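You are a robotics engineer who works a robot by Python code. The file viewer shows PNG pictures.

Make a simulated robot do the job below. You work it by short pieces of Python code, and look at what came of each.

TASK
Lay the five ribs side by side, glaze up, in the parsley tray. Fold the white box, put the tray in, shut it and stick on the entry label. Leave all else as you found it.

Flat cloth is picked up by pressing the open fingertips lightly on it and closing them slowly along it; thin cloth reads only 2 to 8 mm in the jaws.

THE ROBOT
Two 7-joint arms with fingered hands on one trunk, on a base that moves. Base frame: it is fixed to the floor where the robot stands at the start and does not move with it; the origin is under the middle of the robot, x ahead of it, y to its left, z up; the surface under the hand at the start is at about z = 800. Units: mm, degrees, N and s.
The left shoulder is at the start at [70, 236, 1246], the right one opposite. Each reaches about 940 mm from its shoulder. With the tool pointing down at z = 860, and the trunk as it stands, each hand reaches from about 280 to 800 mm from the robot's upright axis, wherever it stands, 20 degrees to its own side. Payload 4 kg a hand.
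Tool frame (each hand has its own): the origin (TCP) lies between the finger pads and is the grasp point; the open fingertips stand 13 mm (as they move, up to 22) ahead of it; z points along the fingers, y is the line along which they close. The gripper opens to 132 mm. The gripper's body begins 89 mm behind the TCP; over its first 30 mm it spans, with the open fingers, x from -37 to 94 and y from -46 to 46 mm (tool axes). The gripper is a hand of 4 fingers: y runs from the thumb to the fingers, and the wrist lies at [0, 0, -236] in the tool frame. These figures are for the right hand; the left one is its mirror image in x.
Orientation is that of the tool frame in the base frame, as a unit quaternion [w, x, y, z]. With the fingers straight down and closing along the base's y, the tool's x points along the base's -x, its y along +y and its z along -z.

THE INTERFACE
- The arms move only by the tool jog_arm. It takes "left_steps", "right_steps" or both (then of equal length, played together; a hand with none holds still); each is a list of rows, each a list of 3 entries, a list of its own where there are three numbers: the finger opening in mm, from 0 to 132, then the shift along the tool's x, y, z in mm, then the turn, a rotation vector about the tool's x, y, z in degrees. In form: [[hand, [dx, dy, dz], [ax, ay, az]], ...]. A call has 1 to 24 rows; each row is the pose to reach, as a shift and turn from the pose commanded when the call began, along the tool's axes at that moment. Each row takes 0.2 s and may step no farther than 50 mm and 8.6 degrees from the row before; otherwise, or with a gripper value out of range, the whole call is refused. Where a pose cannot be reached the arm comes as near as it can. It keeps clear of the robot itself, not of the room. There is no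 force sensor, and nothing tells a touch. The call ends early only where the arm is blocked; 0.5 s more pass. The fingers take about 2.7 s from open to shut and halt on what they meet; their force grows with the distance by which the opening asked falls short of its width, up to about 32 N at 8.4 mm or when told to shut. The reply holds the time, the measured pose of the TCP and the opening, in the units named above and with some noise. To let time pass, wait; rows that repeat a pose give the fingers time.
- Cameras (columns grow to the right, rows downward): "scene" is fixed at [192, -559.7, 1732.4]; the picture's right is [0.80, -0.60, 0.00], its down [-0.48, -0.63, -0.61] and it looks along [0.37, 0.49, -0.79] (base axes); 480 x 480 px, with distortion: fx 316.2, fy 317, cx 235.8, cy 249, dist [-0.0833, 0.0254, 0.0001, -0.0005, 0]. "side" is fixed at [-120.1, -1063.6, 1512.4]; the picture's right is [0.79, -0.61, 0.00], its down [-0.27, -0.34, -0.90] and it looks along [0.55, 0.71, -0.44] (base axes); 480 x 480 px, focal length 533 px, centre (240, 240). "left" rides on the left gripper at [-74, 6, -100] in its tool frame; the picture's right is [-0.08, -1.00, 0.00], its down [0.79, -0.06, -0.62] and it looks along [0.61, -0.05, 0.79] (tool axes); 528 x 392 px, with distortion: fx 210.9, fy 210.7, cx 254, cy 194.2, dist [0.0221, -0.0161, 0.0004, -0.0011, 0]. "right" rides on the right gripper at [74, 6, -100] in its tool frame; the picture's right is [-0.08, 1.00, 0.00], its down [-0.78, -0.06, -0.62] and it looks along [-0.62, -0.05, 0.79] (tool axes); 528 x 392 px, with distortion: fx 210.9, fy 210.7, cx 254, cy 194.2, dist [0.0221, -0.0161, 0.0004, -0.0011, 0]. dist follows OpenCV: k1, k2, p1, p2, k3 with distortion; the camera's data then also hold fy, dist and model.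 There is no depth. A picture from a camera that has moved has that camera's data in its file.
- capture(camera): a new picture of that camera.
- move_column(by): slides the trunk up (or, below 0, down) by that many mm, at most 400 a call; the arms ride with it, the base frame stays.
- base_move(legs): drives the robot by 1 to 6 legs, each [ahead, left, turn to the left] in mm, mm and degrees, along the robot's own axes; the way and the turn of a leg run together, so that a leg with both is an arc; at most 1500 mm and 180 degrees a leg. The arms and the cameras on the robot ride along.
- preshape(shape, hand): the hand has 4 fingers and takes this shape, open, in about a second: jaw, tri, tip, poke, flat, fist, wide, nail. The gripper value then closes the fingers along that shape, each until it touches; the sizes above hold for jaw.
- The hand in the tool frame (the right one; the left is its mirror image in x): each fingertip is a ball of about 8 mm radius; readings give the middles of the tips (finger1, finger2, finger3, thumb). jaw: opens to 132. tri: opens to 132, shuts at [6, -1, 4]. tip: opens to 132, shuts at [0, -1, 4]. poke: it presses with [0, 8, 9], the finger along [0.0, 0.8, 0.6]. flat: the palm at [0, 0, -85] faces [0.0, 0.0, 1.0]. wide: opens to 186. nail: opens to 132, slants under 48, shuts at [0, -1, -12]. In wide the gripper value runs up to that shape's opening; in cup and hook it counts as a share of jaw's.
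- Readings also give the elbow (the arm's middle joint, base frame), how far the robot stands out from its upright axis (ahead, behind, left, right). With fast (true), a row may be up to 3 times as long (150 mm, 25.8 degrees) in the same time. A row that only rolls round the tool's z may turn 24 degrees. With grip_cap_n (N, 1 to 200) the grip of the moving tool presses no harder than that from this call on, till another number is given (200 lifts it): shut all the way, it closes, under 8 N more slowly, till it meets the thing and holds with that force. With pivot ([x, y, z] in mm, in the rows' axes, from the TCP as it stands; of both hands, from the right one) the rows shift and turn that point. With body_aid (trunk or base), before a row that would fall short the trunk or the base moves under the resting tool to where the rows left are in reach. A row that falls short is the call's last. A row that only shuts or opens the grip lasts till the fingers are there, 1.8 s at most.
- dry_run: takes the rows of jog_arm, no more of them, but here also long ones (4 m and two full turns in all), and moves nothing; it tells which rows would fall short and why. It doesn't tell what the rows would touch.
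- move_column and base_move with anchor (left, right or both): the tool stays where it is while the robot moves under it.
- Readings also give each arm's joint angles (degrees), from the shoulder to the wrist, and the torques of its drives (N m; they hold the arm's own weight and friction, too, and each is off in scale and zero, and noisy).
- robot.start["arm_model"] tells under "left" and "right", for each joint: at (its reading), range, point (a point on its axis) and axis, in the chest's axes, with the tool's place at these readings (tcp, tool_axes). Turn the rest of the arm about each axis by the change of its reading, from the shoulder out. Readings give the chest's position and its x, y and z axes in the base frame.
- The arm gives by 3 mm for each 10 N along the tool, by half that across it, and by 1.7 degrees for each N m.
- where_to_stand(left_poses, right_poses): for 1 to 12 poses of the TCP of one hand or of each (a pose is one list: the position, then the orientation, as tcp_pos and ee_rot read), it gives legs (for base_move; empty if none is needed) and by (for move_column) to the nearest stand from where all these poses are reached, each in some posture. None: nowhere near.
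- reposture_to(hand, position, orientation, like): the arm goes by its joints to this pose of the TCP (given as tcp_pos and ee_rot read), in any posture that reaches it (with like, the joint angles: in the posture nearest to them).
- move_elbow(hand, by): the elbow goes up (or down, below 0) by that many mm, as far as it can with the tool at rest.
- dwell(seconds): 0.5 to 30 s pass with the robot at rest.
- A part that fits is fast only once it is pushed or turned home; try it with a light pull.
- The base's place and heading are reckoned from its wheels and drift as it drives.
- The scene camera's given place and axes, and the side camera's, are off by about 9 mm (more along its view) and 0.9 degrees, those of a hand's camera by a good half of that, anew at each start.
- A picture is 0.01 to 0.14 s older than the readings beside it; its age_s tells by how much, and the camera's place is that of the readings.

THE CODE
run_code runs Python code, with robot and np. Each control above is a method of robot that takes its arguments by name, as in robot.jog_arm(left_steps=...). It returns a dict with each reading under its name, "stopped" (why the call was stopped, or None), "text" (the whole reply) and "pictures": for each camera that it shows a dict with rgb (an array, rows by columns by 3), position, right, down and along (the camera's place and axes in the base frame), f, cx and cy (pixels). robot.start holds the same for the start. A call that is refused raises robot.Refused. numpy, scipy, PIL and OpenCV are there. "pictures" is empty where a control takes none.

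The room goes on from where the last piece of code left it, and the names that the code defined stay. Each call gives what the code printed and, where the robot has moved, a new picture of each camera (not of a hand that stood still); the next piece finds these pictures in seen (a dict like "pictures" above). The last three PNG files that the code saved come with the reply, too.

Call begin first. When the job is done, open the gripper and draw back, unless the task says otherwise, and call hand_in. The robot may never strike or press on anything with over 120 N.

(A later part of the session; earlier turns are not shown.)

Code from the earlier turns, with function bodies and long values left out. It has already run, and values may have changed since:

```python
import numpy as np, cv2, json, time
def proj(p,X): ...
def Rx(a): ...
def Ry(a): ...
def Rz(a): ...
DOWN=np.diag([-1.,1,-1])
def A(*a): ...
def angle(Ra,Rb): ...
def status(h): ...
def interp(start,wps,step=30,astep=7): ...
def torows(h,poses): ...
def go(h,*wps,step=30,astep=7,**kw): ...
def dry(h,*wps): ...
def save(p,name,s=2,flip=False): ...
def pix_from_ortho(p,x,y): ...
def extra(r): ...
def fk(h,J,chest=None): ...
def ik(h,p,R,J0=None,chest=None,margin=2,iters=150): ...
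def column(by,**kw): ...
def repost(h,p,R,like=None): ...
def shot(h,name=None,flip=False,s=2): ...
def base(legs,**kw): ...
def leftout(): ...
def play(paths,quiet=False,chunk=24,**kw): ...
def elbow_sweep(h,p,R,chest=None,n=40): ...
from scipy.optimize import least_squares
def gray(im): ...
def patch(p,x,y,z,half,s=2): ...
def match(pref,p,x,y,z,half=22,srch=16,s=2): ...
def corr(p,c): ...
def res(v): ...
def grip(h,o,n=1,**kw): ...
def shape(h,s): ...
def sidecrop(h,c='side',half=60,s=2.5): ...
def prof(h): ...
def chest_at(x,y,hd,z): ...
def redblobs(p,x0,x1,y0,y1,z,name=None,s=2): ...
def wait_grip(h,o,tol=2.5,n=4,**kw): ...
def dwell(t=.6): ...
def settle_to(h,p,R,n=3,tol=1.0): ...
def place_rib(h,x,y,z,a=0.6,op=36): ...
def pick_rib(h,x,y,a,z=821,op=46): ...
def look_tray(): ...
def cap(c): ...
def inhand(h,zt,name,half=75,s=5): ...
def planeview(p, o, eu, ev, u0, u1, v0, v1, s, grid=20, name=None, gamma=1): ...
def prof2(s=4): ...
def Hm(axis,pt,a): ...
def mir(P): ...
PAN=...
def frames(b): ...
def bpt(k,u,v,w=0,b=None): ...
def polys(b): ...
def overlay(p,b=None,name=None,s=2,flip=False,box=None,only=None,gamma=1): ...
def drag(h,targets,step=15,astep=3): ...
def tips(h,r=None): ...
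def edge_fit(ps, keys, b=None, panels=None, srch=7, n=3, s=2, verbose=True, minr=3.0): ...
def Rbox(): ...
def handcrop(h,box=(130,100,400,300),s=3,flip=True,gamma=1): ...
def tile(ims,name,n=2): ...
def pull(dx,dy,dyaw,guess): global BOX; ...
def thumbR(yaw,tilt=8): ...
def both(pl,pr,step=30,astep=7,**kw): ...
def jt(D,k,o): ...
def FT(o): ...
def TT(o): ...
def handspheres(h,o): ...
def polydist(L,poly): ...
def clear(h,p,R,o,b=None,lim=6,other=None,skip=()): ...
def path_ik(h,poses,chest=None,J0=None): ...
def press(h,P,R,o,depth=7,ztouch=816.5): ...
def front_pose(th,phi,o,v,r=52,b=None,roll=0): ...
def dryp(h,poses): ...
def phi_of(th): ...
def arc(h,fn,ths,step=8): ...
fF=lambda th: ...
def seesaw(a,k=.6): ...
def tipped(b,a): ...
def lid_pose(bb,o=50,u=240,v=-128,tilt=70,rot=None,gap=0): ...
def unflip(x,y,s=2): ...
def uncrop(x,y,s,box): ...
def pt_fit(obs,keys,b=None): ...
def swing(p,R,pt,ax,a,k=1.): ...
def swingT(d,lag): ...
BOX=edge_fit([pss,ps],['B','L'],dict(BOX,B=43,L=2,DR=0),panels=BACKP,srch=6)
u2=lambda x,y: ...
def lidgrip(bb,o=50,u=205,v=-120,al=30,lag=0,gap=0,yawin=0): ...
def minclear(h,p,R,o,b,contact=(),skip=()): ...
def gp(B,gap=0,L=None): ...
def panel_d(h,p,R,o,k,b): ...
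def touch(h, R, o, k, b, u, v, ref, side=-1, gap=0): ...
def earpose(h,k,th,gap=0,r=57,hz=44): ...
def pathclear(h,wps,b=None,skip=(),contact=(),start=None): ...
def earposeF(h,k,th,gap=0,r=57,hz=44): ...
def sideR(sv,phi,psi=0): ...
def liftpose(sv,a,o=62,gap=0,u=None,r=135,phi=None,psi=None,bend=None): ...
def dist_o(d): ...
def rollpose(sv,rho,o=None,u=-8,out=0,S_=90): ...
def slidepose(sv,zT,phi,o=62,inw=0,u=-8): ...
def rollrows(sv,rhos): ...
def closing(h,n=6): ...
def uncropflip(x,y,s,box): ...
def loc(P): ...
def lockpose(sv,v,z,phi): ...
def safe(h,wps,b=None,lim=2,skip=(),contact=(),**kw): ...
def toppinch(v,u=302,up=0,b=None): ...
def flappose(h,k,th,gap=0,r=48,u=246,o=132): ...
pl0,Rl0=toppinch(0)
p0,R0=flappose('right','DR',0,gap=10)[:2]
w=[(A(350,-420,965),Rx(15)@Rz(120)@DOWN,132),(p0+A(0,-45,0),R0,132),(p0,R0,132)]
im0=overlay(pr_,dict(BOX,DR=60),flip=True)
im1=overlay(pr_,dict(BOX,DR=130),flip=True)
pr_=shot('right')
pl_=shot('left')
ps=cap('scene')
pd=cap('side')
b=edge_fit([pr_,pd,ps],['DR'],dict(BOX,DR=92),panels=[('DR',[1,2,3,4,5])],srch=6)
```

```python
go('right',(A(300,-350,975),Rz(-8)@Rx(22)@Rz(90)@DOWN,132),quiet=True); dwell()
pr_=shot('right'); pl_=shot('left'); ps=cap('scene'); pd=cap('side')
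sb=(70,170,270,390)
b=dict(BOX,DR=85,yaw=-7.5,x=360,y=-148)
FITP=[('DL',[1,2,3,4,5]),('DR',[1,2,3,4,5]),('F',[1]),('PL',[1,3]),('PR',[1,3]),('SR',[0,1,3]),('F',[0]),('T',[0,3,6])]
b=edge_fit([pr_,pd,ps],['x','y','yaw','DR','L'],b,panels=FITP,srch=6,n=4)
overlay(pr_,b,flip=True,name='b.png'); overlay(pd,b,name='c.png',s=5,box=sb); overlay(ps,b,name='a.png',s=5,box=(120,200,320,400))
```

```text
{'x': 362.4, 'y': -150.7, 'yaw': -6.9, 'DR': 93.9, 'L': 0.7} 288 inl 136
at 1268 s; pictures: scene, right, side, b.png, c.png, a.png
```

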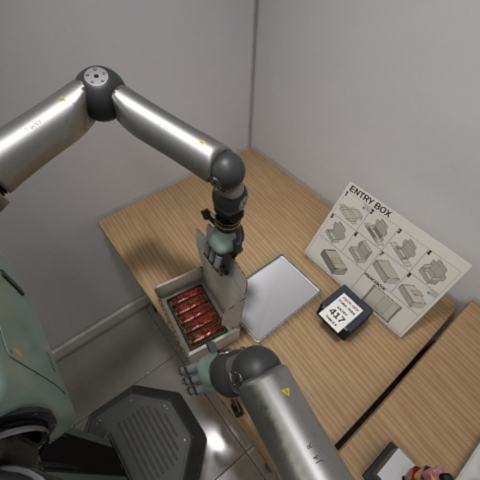

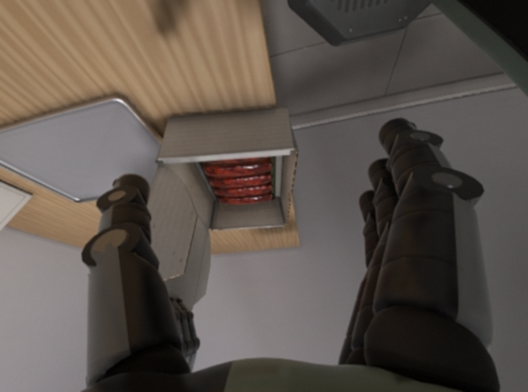

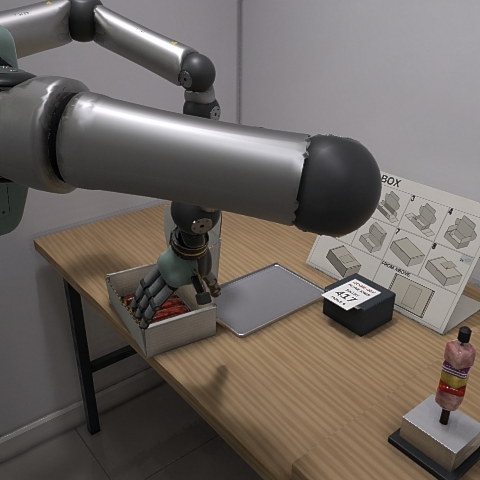

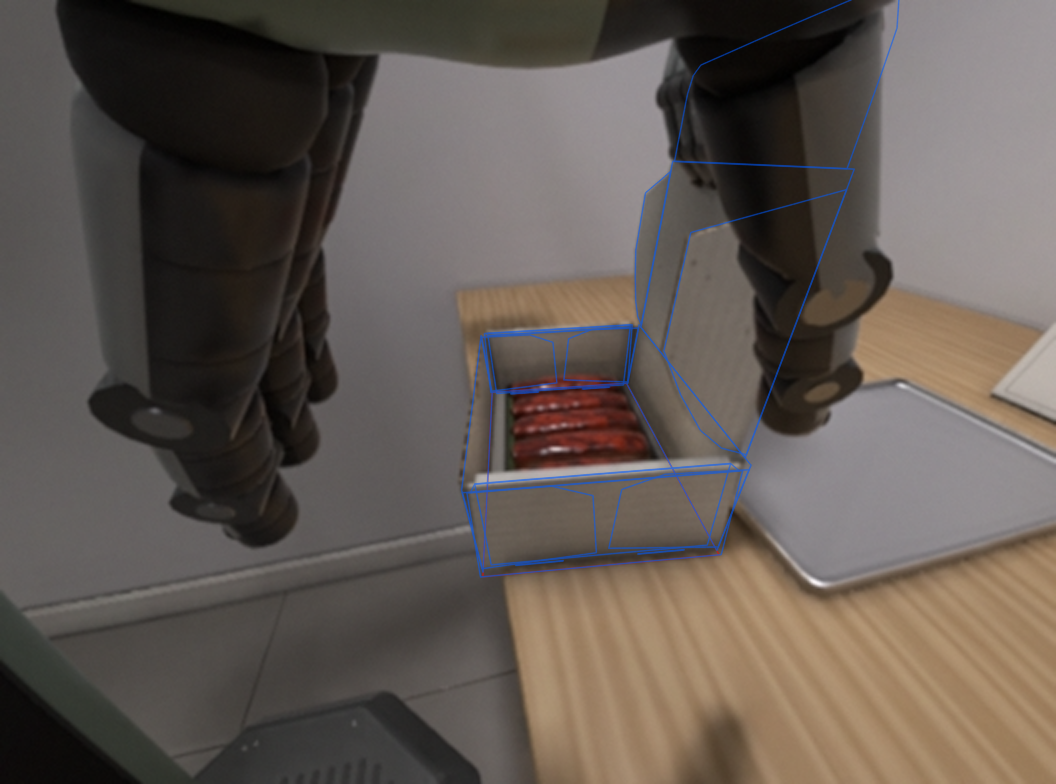

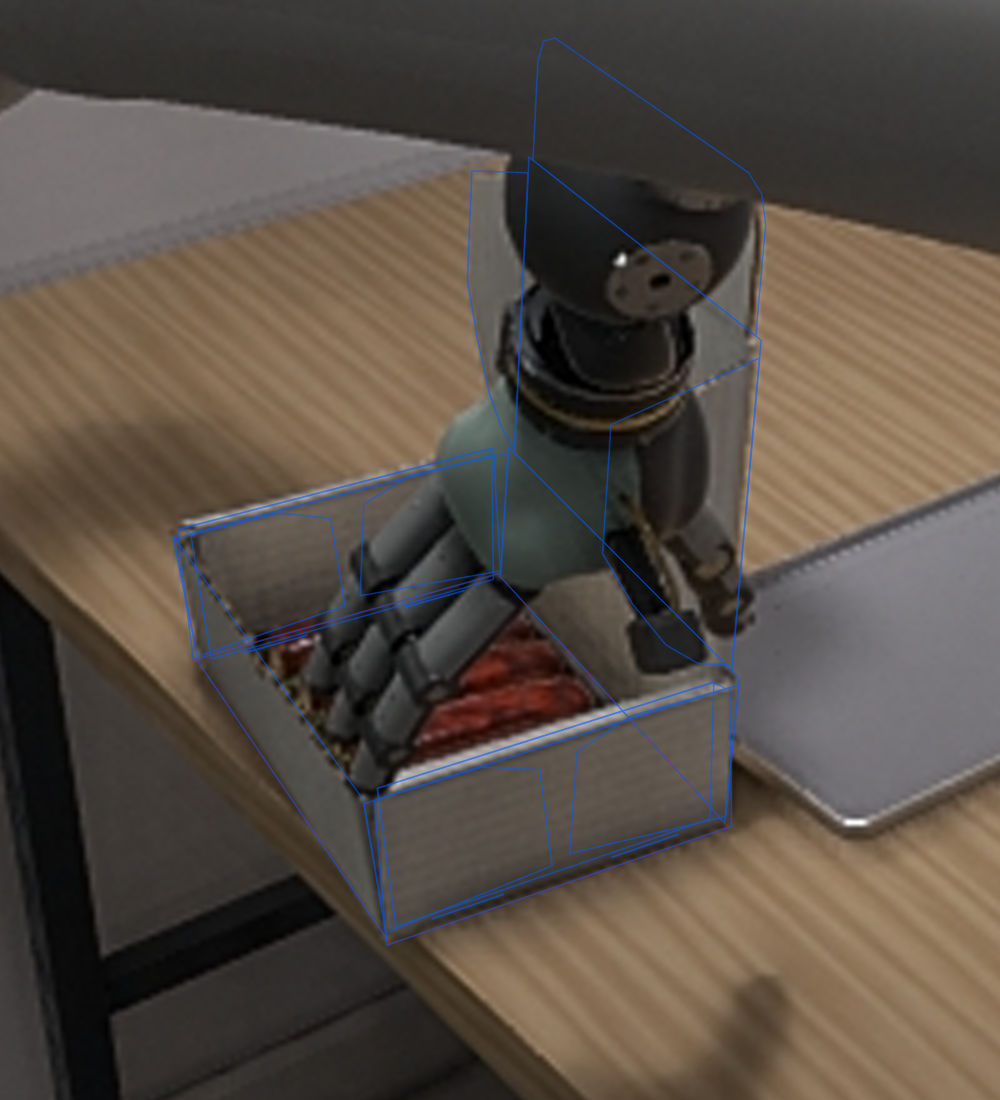

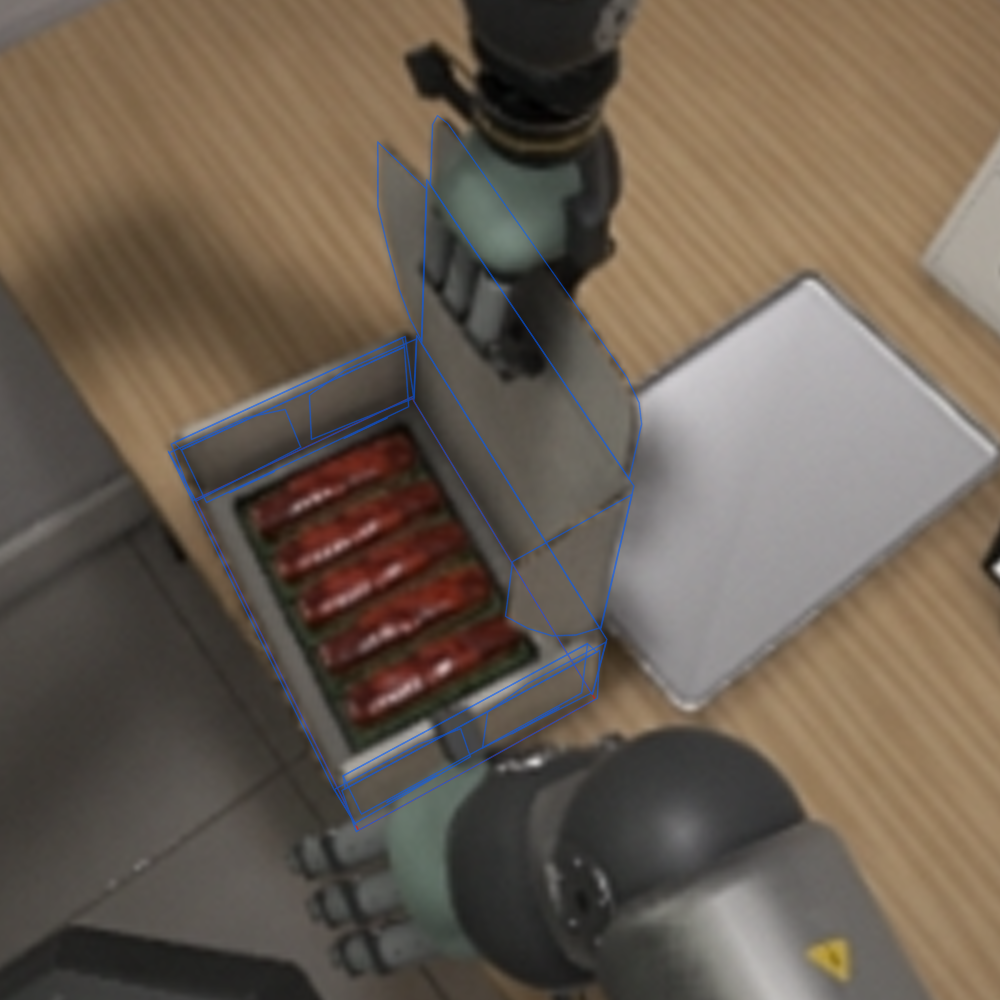

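```python
b=dict(b,y=-146,DR=90)
FITB=[('F',[1]),('PL',[1,3]),('PR',[1,3]),('SR',[0,1,3]),('F',[0])]
b=edge_fit([pr_,pd,ps],['x','y','yaw'],b,panels=FITB,srch=2.5,n=3)
obs=[(ps,'DR',280,-178,uncrop(513,562,5,(120,200))),(pr_,'DR',280,-178,unflip(691,234))]
b=pt_fit(obs,['DR','L'],b)
overlay(pl_,b,flip=True,name='b.png'); overlay(pr_,b,flip=True,name='c.png',s=4,box=(130,80,330,320)); overlay(ps,b,name='a.png',s=5,box=(120,200,320,400))
```

```text
{'x': 362.4, 'y': -150.7, 'yaw': -6.7} 183 inl 84
{'DR': 92.5, 'L': 0.9} res 0.5
at 1268 s; pictures: b.png, c.png, a.png
```

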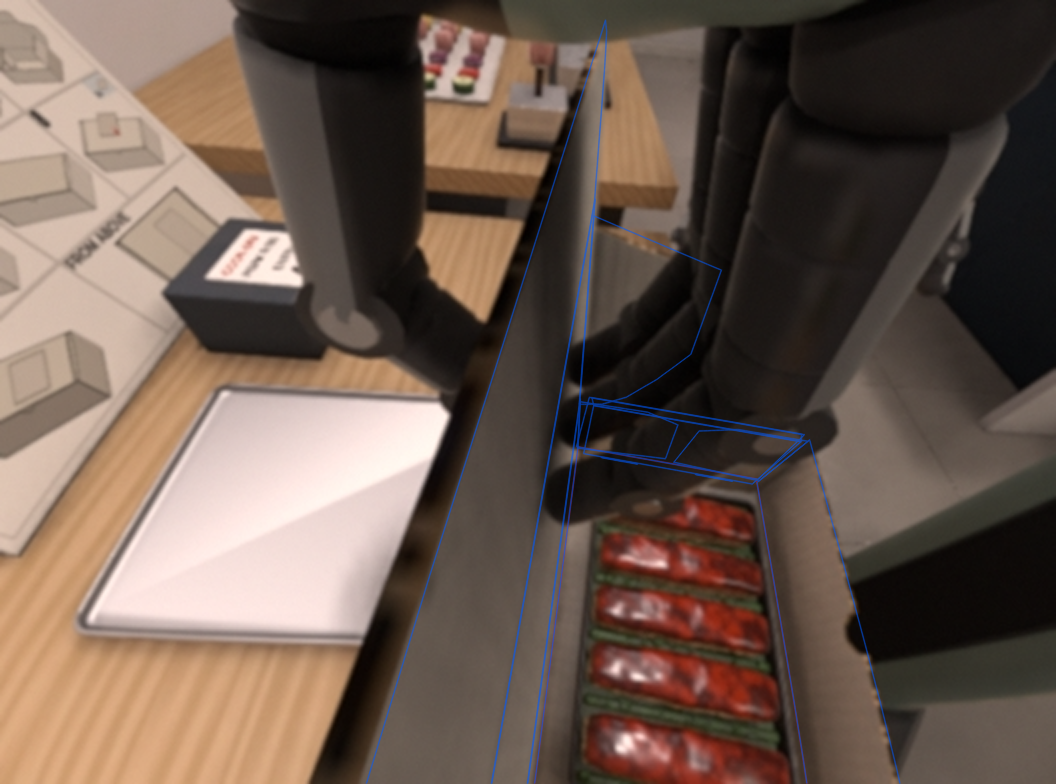

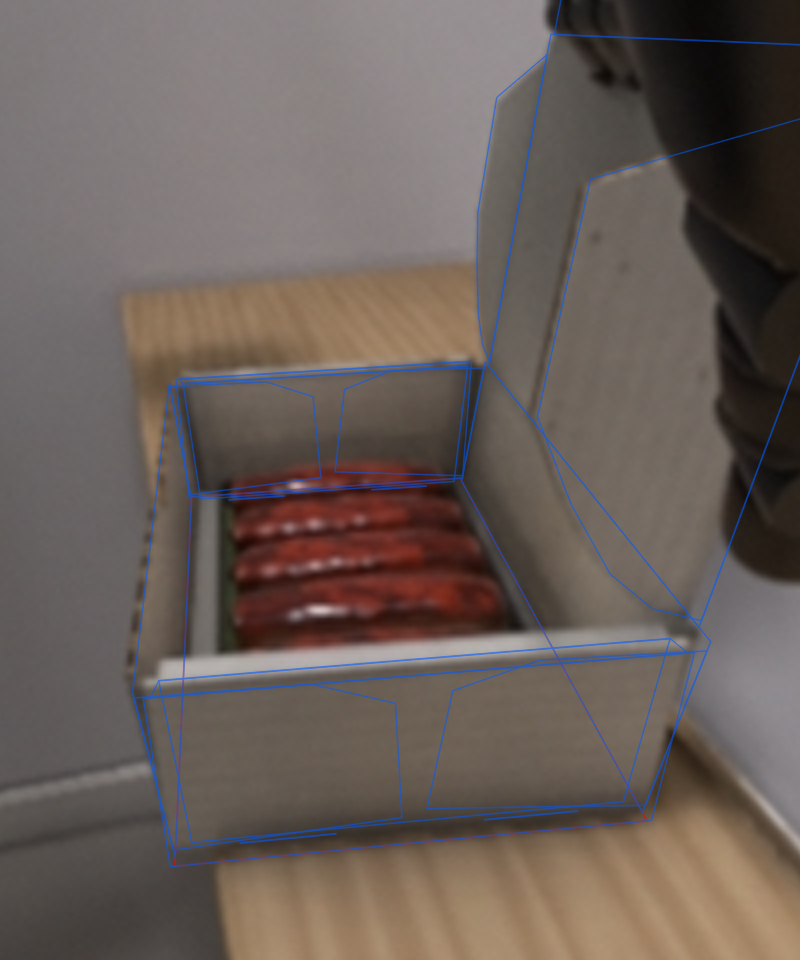

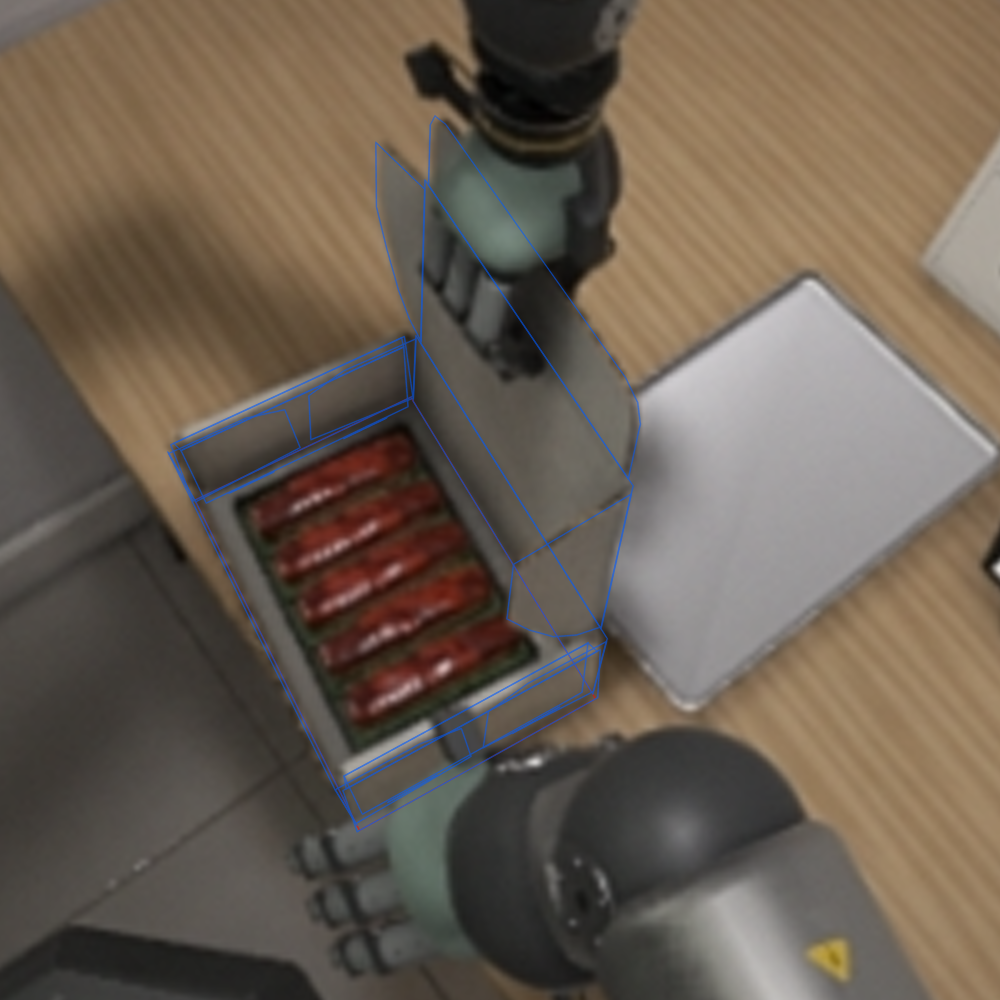

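```python
wait_grip('left',50,n=4); dwell(1.0)
pr_=shot('right'); pl_=shot('left'); ps=cap('scene'); pd=cap('side')
def fitbox(pics,b,keys=('x','y','yaw'),srch=4,extra=()):
    # visible outer outline: spine tops lie 2 mm above the model's surface
    b=dict(b); b['z']=BOX['z']+2
    b=edge_fit(pics,list(keys),b,panels=[('PL',[0,1,2,3]),('PR',[0,1,2,3])]+list(extra),srch=srch,n=3); b['z']=BOX['z']; return b
overlay(pr_,b,flip=True,name='c.png',s=4,box=(130,80,330,320)); overlay(ps,b,name='a.png',s=5,box=(120,200,320,400)); overlay(pl_,b,flip=True,name='b.png')
```

```text
at 1271 s; pictures: scene, left, side, c.png, a.png, b.png
```

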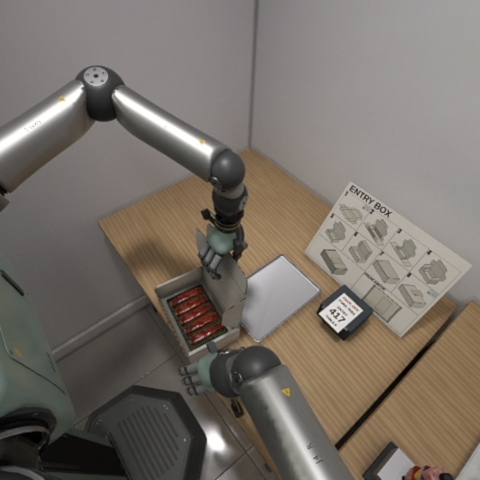

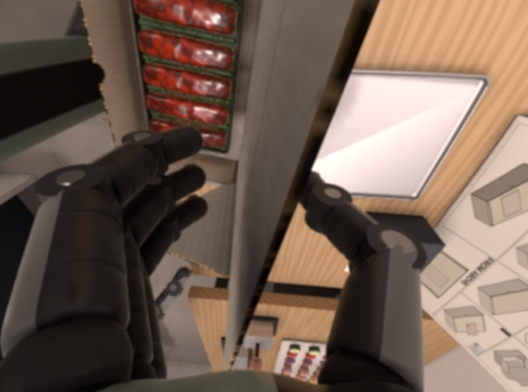

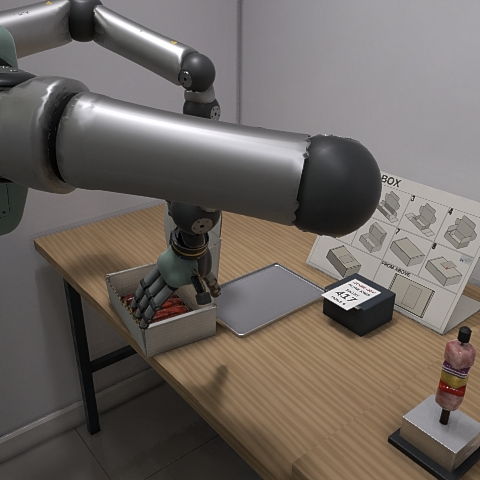

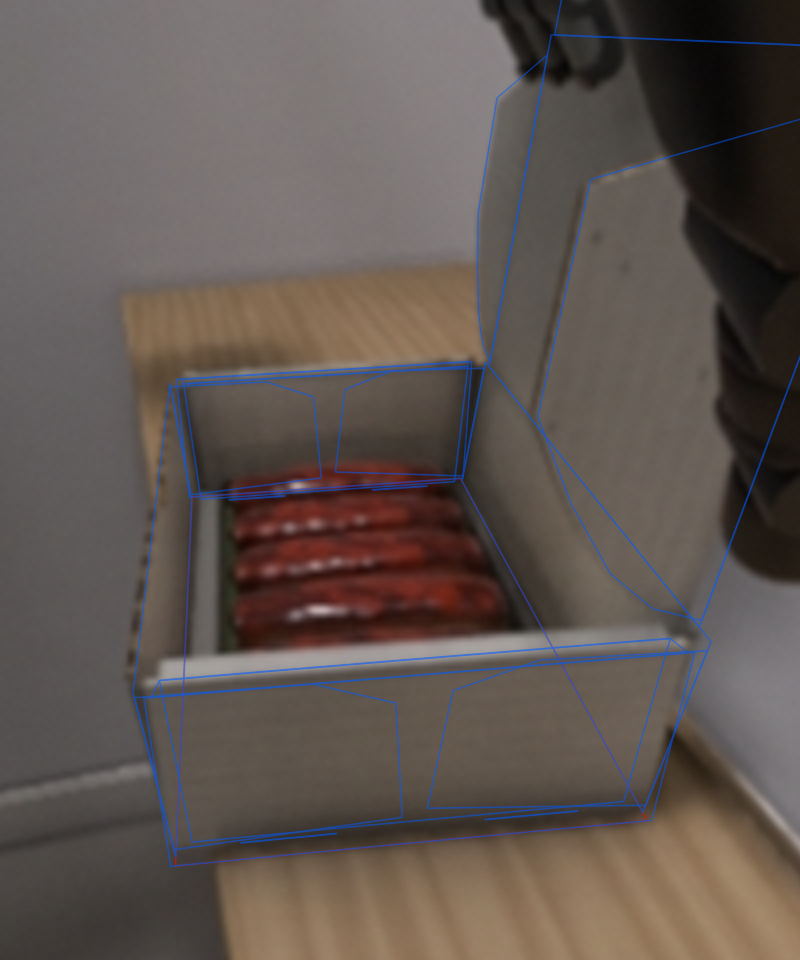

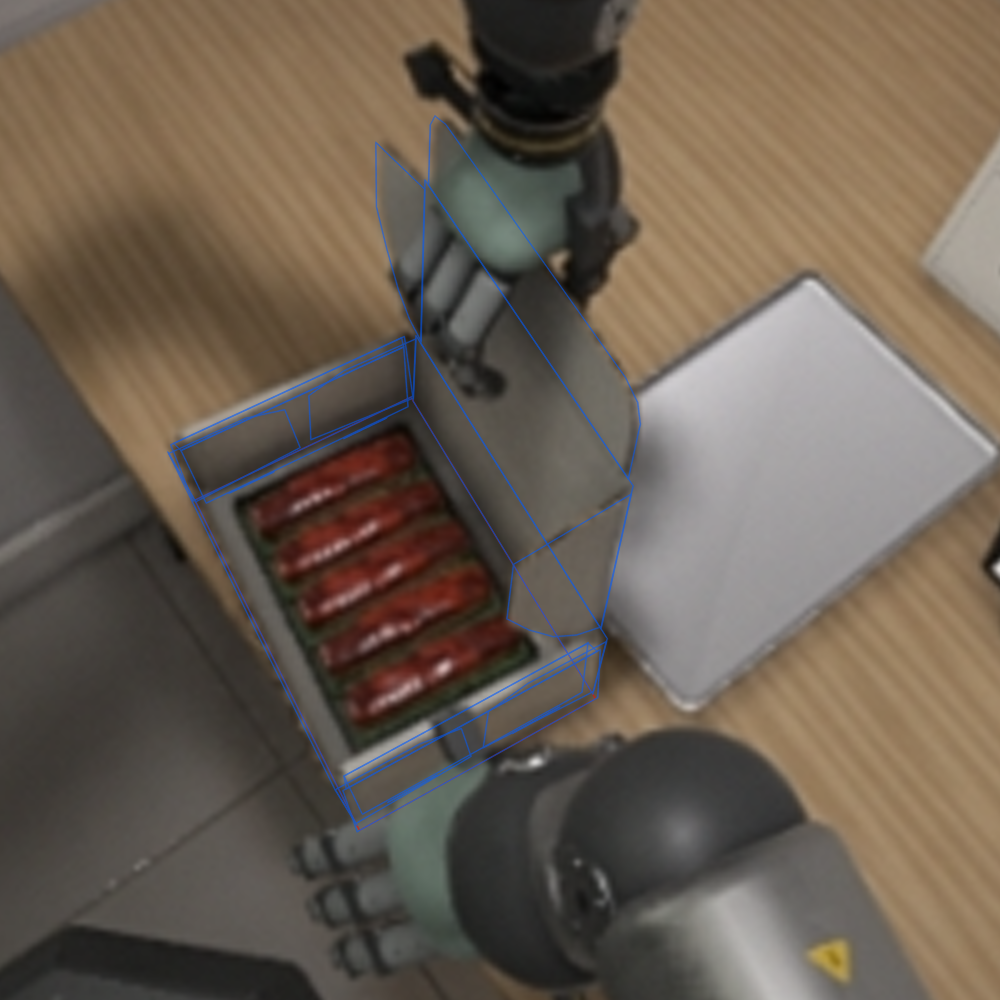

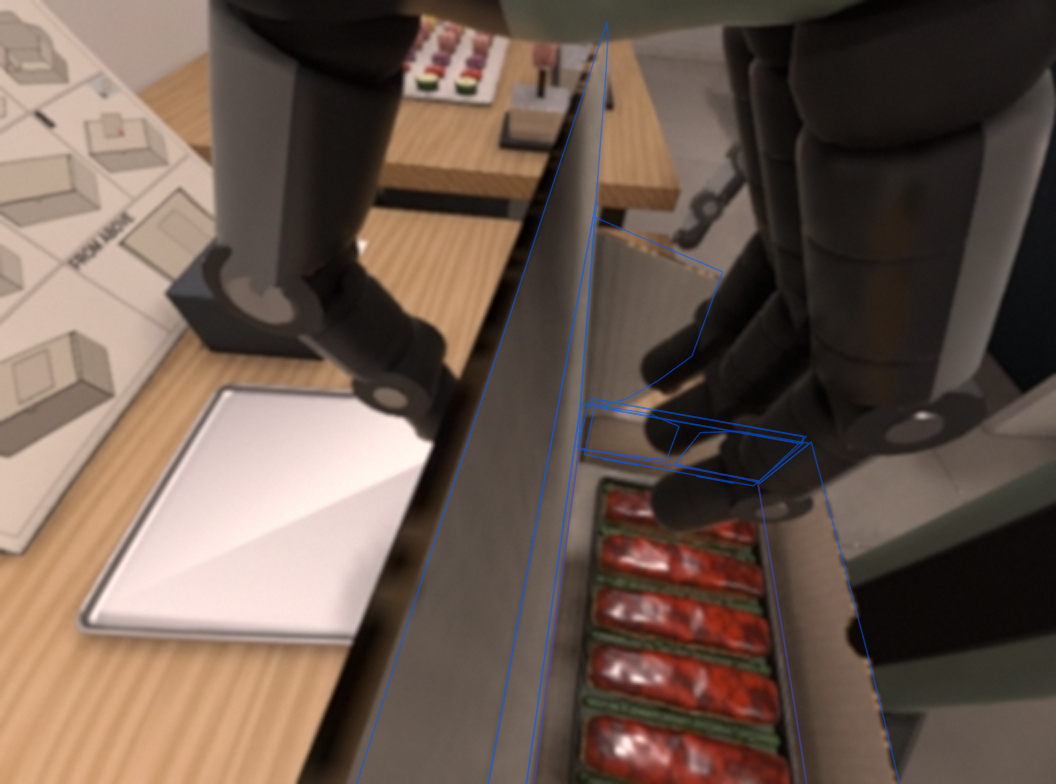

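```python
def pfit(obs,keys,b=None):
    b=dict(b or BOX); v0=np.array([b[k] for k in keys],float)
    def rs(v):
        bb=dict(b); bb.update(zip(keys,v)); return np.r_[np.concatenate([np.ravel(proj(p,bpt(k,u,w,ww,bb)))-uv for p,k,u,w,ww,uv in obs]),(v-v0)*.003]
    so=least_squares(rs,v0); b.update(zip(keys,map(float,so.x))); print({k:round(b[k],1) for k in keys},'res',so.fun[:2*len(obs)].round(1)); return b
f=lambda x,y:uncropflip(x,y,4,(130,80,330,320)); g=lambda x,y:uncrop(x,y,5,(120,200))
obs=[(pr_,'base',-76,-115,75,f(160,660)),(pr_,'base',76,-115,75,f(667,627)),(pr_,'base',-76,126,75,f(182,371)),(pr_,'base',76,126,75,f(470,357)),(pr_,'base',-80,-126,-1,f(171,850)),(ps,'base',-76,126,75,g(177,431))]
b=pfit(obs,['x','y','yaw'],b)
b=pfit([(ps,'DR',280,-178,-1,g(513,562)),(pr_,'DR',280,-178,-1,f(588,182)),(pl_,'DR',280,-178,-1,unflip(718,276))],['DR','L'],b)
overlay(pr_,b,flip=True,name='c.png',s=4,box=(130,80,330,320)); overlay(pl_,b,flip=True,name='b.png')
```

```text
{'x': 364.2, 'y': -147.2, 'yaw': -7.6} res [-0.5  0.3  1.8  0.8 -2.4  0.3  0.9  0.5 -0.4 -2.5  0.2 -0.5]
{'DR': 93.1, 'L': 0.5} res [-0.3 -0.7 -0.1  1.7 -1.8  1. ]
at 1271 s; pictures: c.png, b.png
```

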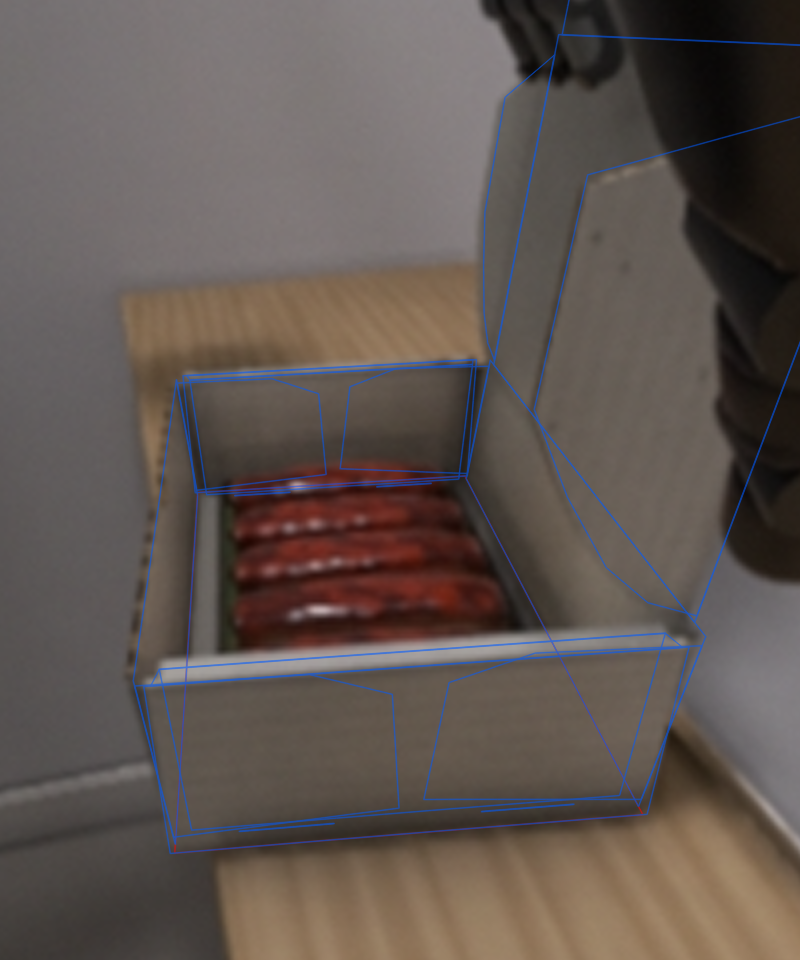

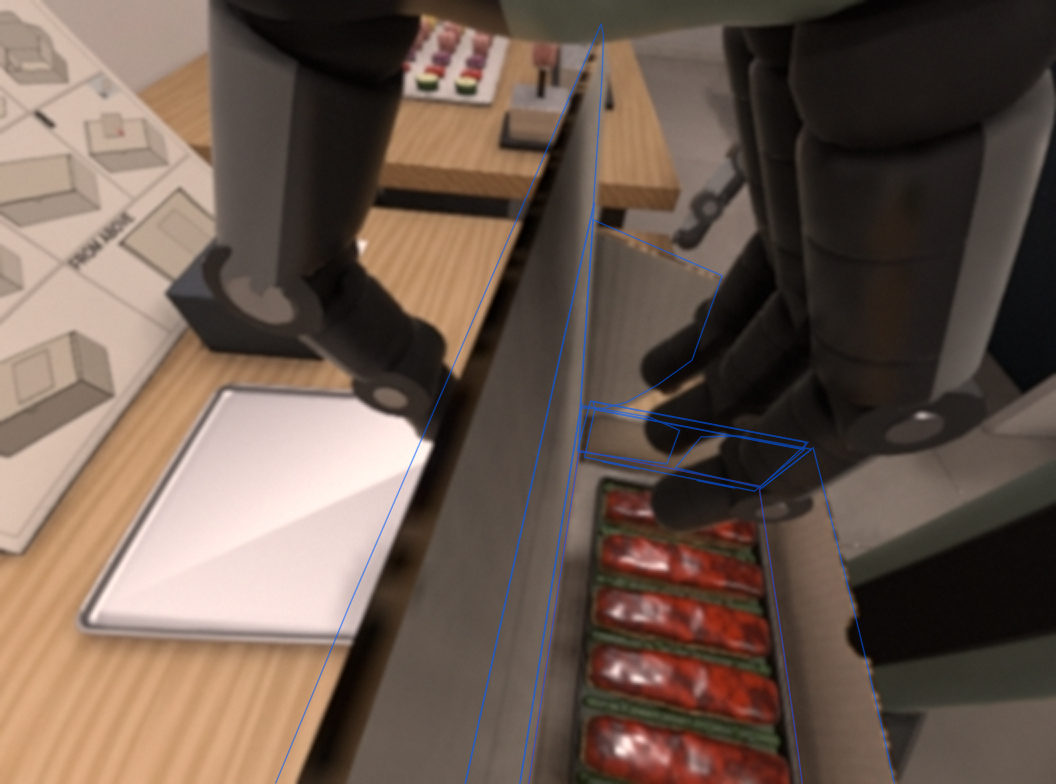

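```python
BOX.update(b); BOX.update(x=363.6,yaw=-7.3,DR=92)
wl=[(*toppinch(0,up=8),50),(*toppinch(130,up=8),50),(*toppinch(235,up=12),50)]
safe('left',wl,lim=0,step=25,quiet=True)
p0,R0=flappose('left','DL',0,gap=10)[:2]
wl=[(p0+A(0,45,20),R0,132)]
wr=[(*toppinch(-200,up=22),50),(*toppinch(-130,up=12),50),(*toppinch(20,up=8),50),(*toppinch(20),50)]
print(pathclear('left',wl+[(p0,R0,132)]),pathclear('right',[(A(330,-380,1040),Rz(-7)@Rx(10)@Rz(90)@DOWN,50)]+wr))
for th in (0,45,90,135):
    p,R,n,L,bb=flappose('left','DL',th); J,e,pts=ik('left',p,R)
    print(th,p.round(),n,minclear('left',p,R,132,bb,skip=('DL',)),clear('left',p,R,132,bb,lim=15,other=wr[-1]).get('hand'),round(e,2),J.round(),pts[3].round(), np.linalg.norm((p-236*R[:,2])-(wr[-1][0]-236*wr[-1][1][:,2])).round())
dryp('left',[wl[0][:2],(p0,R0)]+[flappose('left','DL',t)[:2] for t in range(0,136,15)])
dryp('right',[x[:2] for x in wr])
```

```text
((7.0, 'DL', 'thtip'), 21, 24, 'ik', np.float64(0.001), 'elbow y', 191) ((8.5, 'T', 'palm'), 44, 45, 'ik', np.float64(0.0), 'elbow y', -378)
0 [478.  74. 963.] thtip (39.3, 'L', 'thtip') None 0.0 [  99.   26. -145.   62.  -61.   51. -135.] [ 331.  124. 1402.] 280.0
45 [407.  57. 972.] thtip (40.0, 'L', 'thtip') None 0.0 [ 104.   48. -134.   92.  -58.   30.  -98.] [ 259.  231. 1416.] 273.0
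90 [360.   1. 977.] thtip (40.5, 'L', 'thtip') None 0.0 [ 102.   59. -126.  111.  -54.   17.  -62.] [ 212.  274. 1398.] 257.0
135 [355. -71. 981.] thtip (32.8, 'L', 'thtip') None 0.0 [  96.   56. -119.  120.  -50.    5.  -25.] [ 227.  263. 1385.] 214.0
every row is in reach
every row is in reach
at 1274 s; pictures: scene, left, side
```

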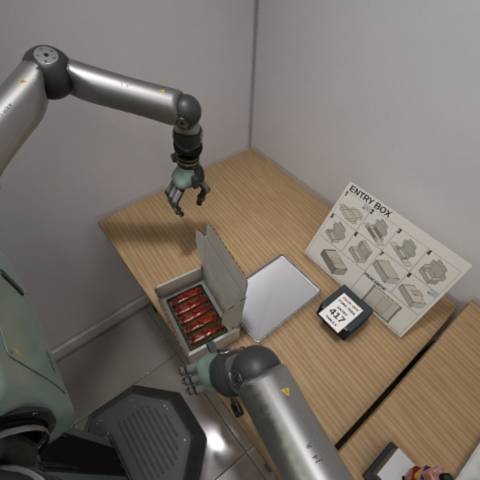

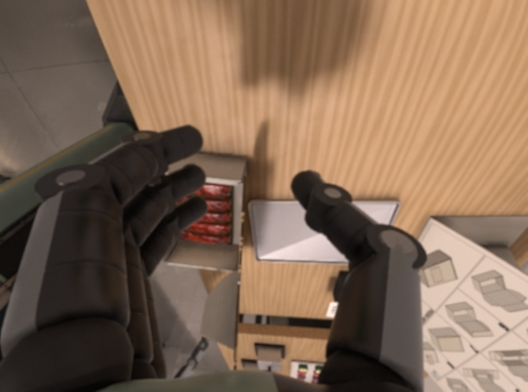

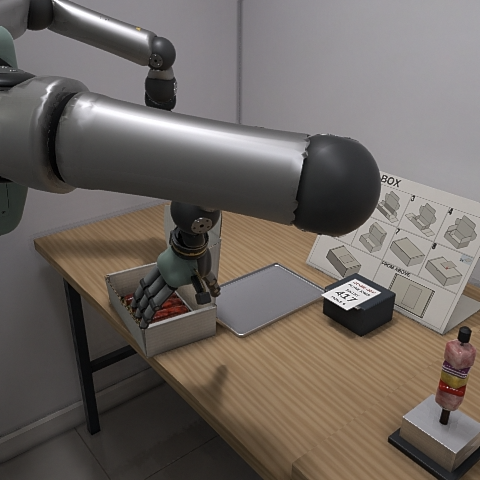

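```python
wait_grip('left',132)
safe('left',[(p0+A(10,60,50),Rz(30)@R0,132),wl[0]],step=25,quiet=True)
go('right',(A(330,-380,1040),Rz(-7)@Rx(10)@Rz(90)@DOWN,50),quiet=True); wait_grip('right',50)
safe('right',wr,step=25); settle_to('right',*toppinch(20))
r=grip('right',0,5,grip_cap_n=30); closing('right',2)
safe('left',[(p0,R0,132)],step=15); dwell()
pl_=shot('left'); im0=overlay(pl_,flip=True)
go('left',*[flappose('left','DL',t)[:2] for t in list(range(0,91,10))],step=12); dwell()
pl_=shot('left'); ps=cap('scene'); pd=cap('side')
tile([im0,overlay(pl_,dict(BOX,DL=90),flip=True)],'a.png',1); overlay(pd,dict(BOX,DL=90),name='c.png',s=5,box=sb)
```

```text
right t 1286.1 pos [ 469.  -137.8 1027.5] err [-0.6  2.8 -0.6] rot err [ 0.   0.1 -0.1] open 50.5 J [99.8, -12.7, -114.5, 62.1, -71.0, 26.3, -6.4] elbow [339.8, -379.3, 1417.3]
[0.0, 0.0] [[23.4, 5.6, 4.5], [0.3, 6.2, 4.6], [-22.9, 5.6, 5.1], [-0.7, -8.5, 3.3]] [469.9, -139.9, 1027.3]
left t 1293.2 pos [489.7  74.4 964.1] err [1.8 1.9 1.7] rot err [-0.1 -0.1  0.1] open 132.2 J [97.0, 24.8, -140.8, 57.0, -67.8, 50.5, -141.3] elbow [328.9, 114.9, 1388.3]
left t 1298.1 pos [360.4   2.3 977.6] err [0.9 1.6 0.6] rot err [-0.1  0.1  0.3] open 132.2 J [94.4, 61.8, -114.3, 111.3, -60.5, 15.6, -63.6] elbow [197.8, 279.7, 1372.9]
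at 1299 s; pictures: scene, right, left, side, a.png, c.png
```

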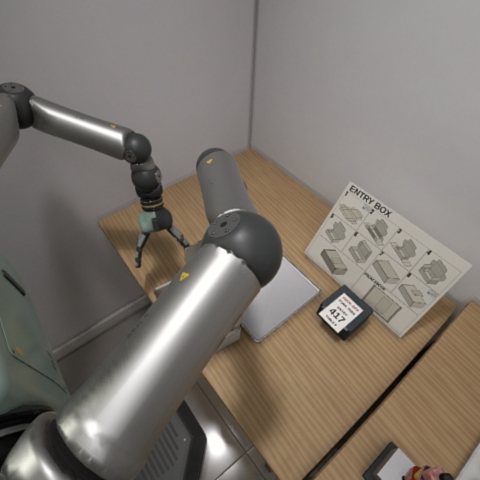

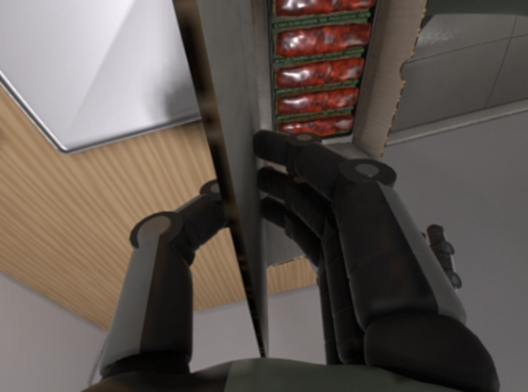

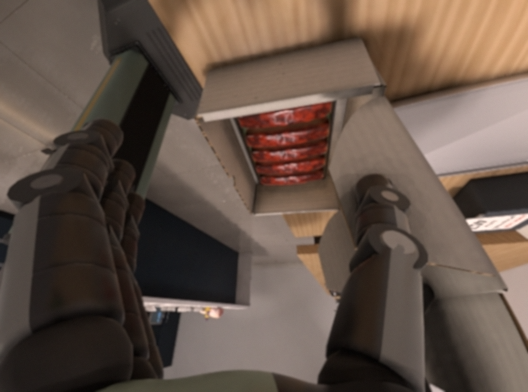

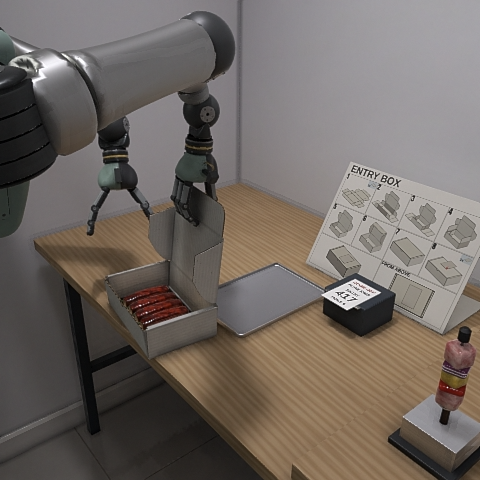

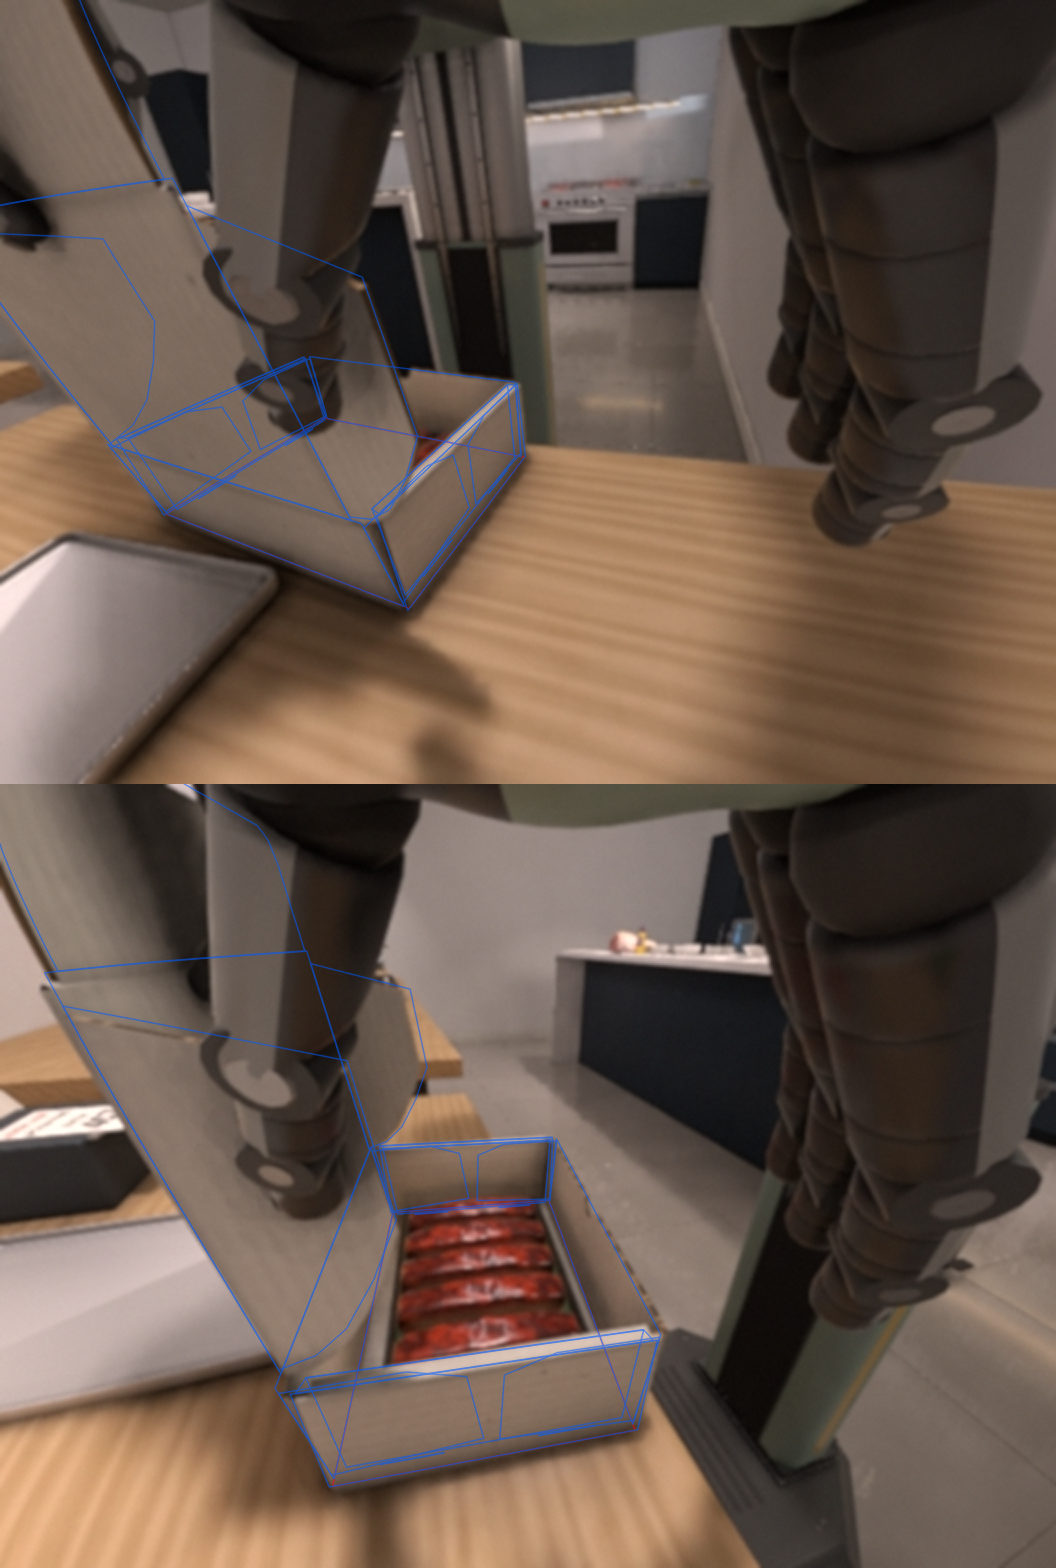

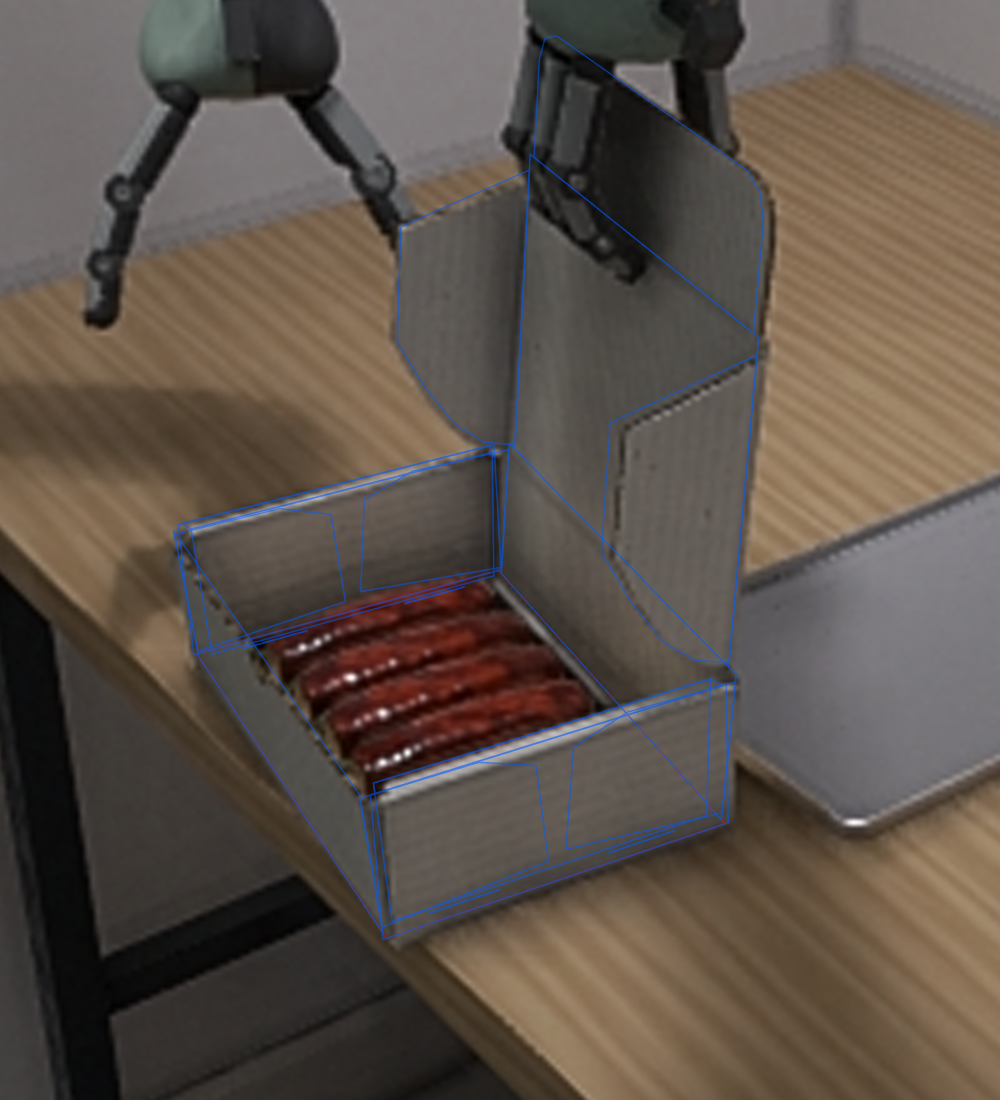

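```python
go('left',*[flappose('left','DL',t)[:2] for t in (100,110,120,128,135)],step=12); dwell()
go('left',*[flappose('left','DL',t,gap=g)[:2] for t,g in ((120,0),(105,0),(92,3),(85,22))],step=12,quiet=True); dwell()
BOX['DL']=95
# camera in front, level, looking at the lid
wait_grip('right',50,n=4)
go('right',(*toppinch(20,up=8),50),quiet=True)
safe('right',[(*toppinch(-130,up=12),50),(*toppinch(-215,up=22),50)],lim=0,quiet=True)
Rv=Rbox()@Ry(-25)@Rz(180)@DOWN
Pv=bpt('base',-25,40,165)
w=[(A(330,-10,1000),Rbox()@Rx(-10)@Ry(-10)@Rz(135)@DOWN,132),(Pv,Rv,132)]
print(pathclear('left',w)); dryp('left',[x[:2] for x in w])
safe('left',w); dwell()
pl_=shot('left'); pd=cap('side'); ps=cap('scene'); overlay(pl_,flip=True,name='a.png'); overlay(pd,name='c.png',s=5,box=sb)
```

```text
left t 1301.3 pos [355.5 -69.4 984.3] err [0.4 2.  2.9] rot err [0.  0.1 0.3] open 131.6 J [88.1, 58.2, -108.1, 119.9, -55.7, 2.7, -26.0] elbow [217.3, 267.5, 1362.3]
((32.1, 'DL', 'thtip'), 0, 29, 'ik', np.float64(0.001), 'elbow y', 307)
every row is in reach
left t 1318.4 pos [ 341.6 -103.2  967.4] err [-2.3  1.1  0.4] rot err [-0.4  0.1  0. ] open 132.0 J [80.0, 38.6, -111.1, 134.0, -72.1, -49.5, 84.5] elbow [292.1, 180.7, 1335.2]
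at 1319 s; pictures: scene, right, left, side, a.png, c.png
```

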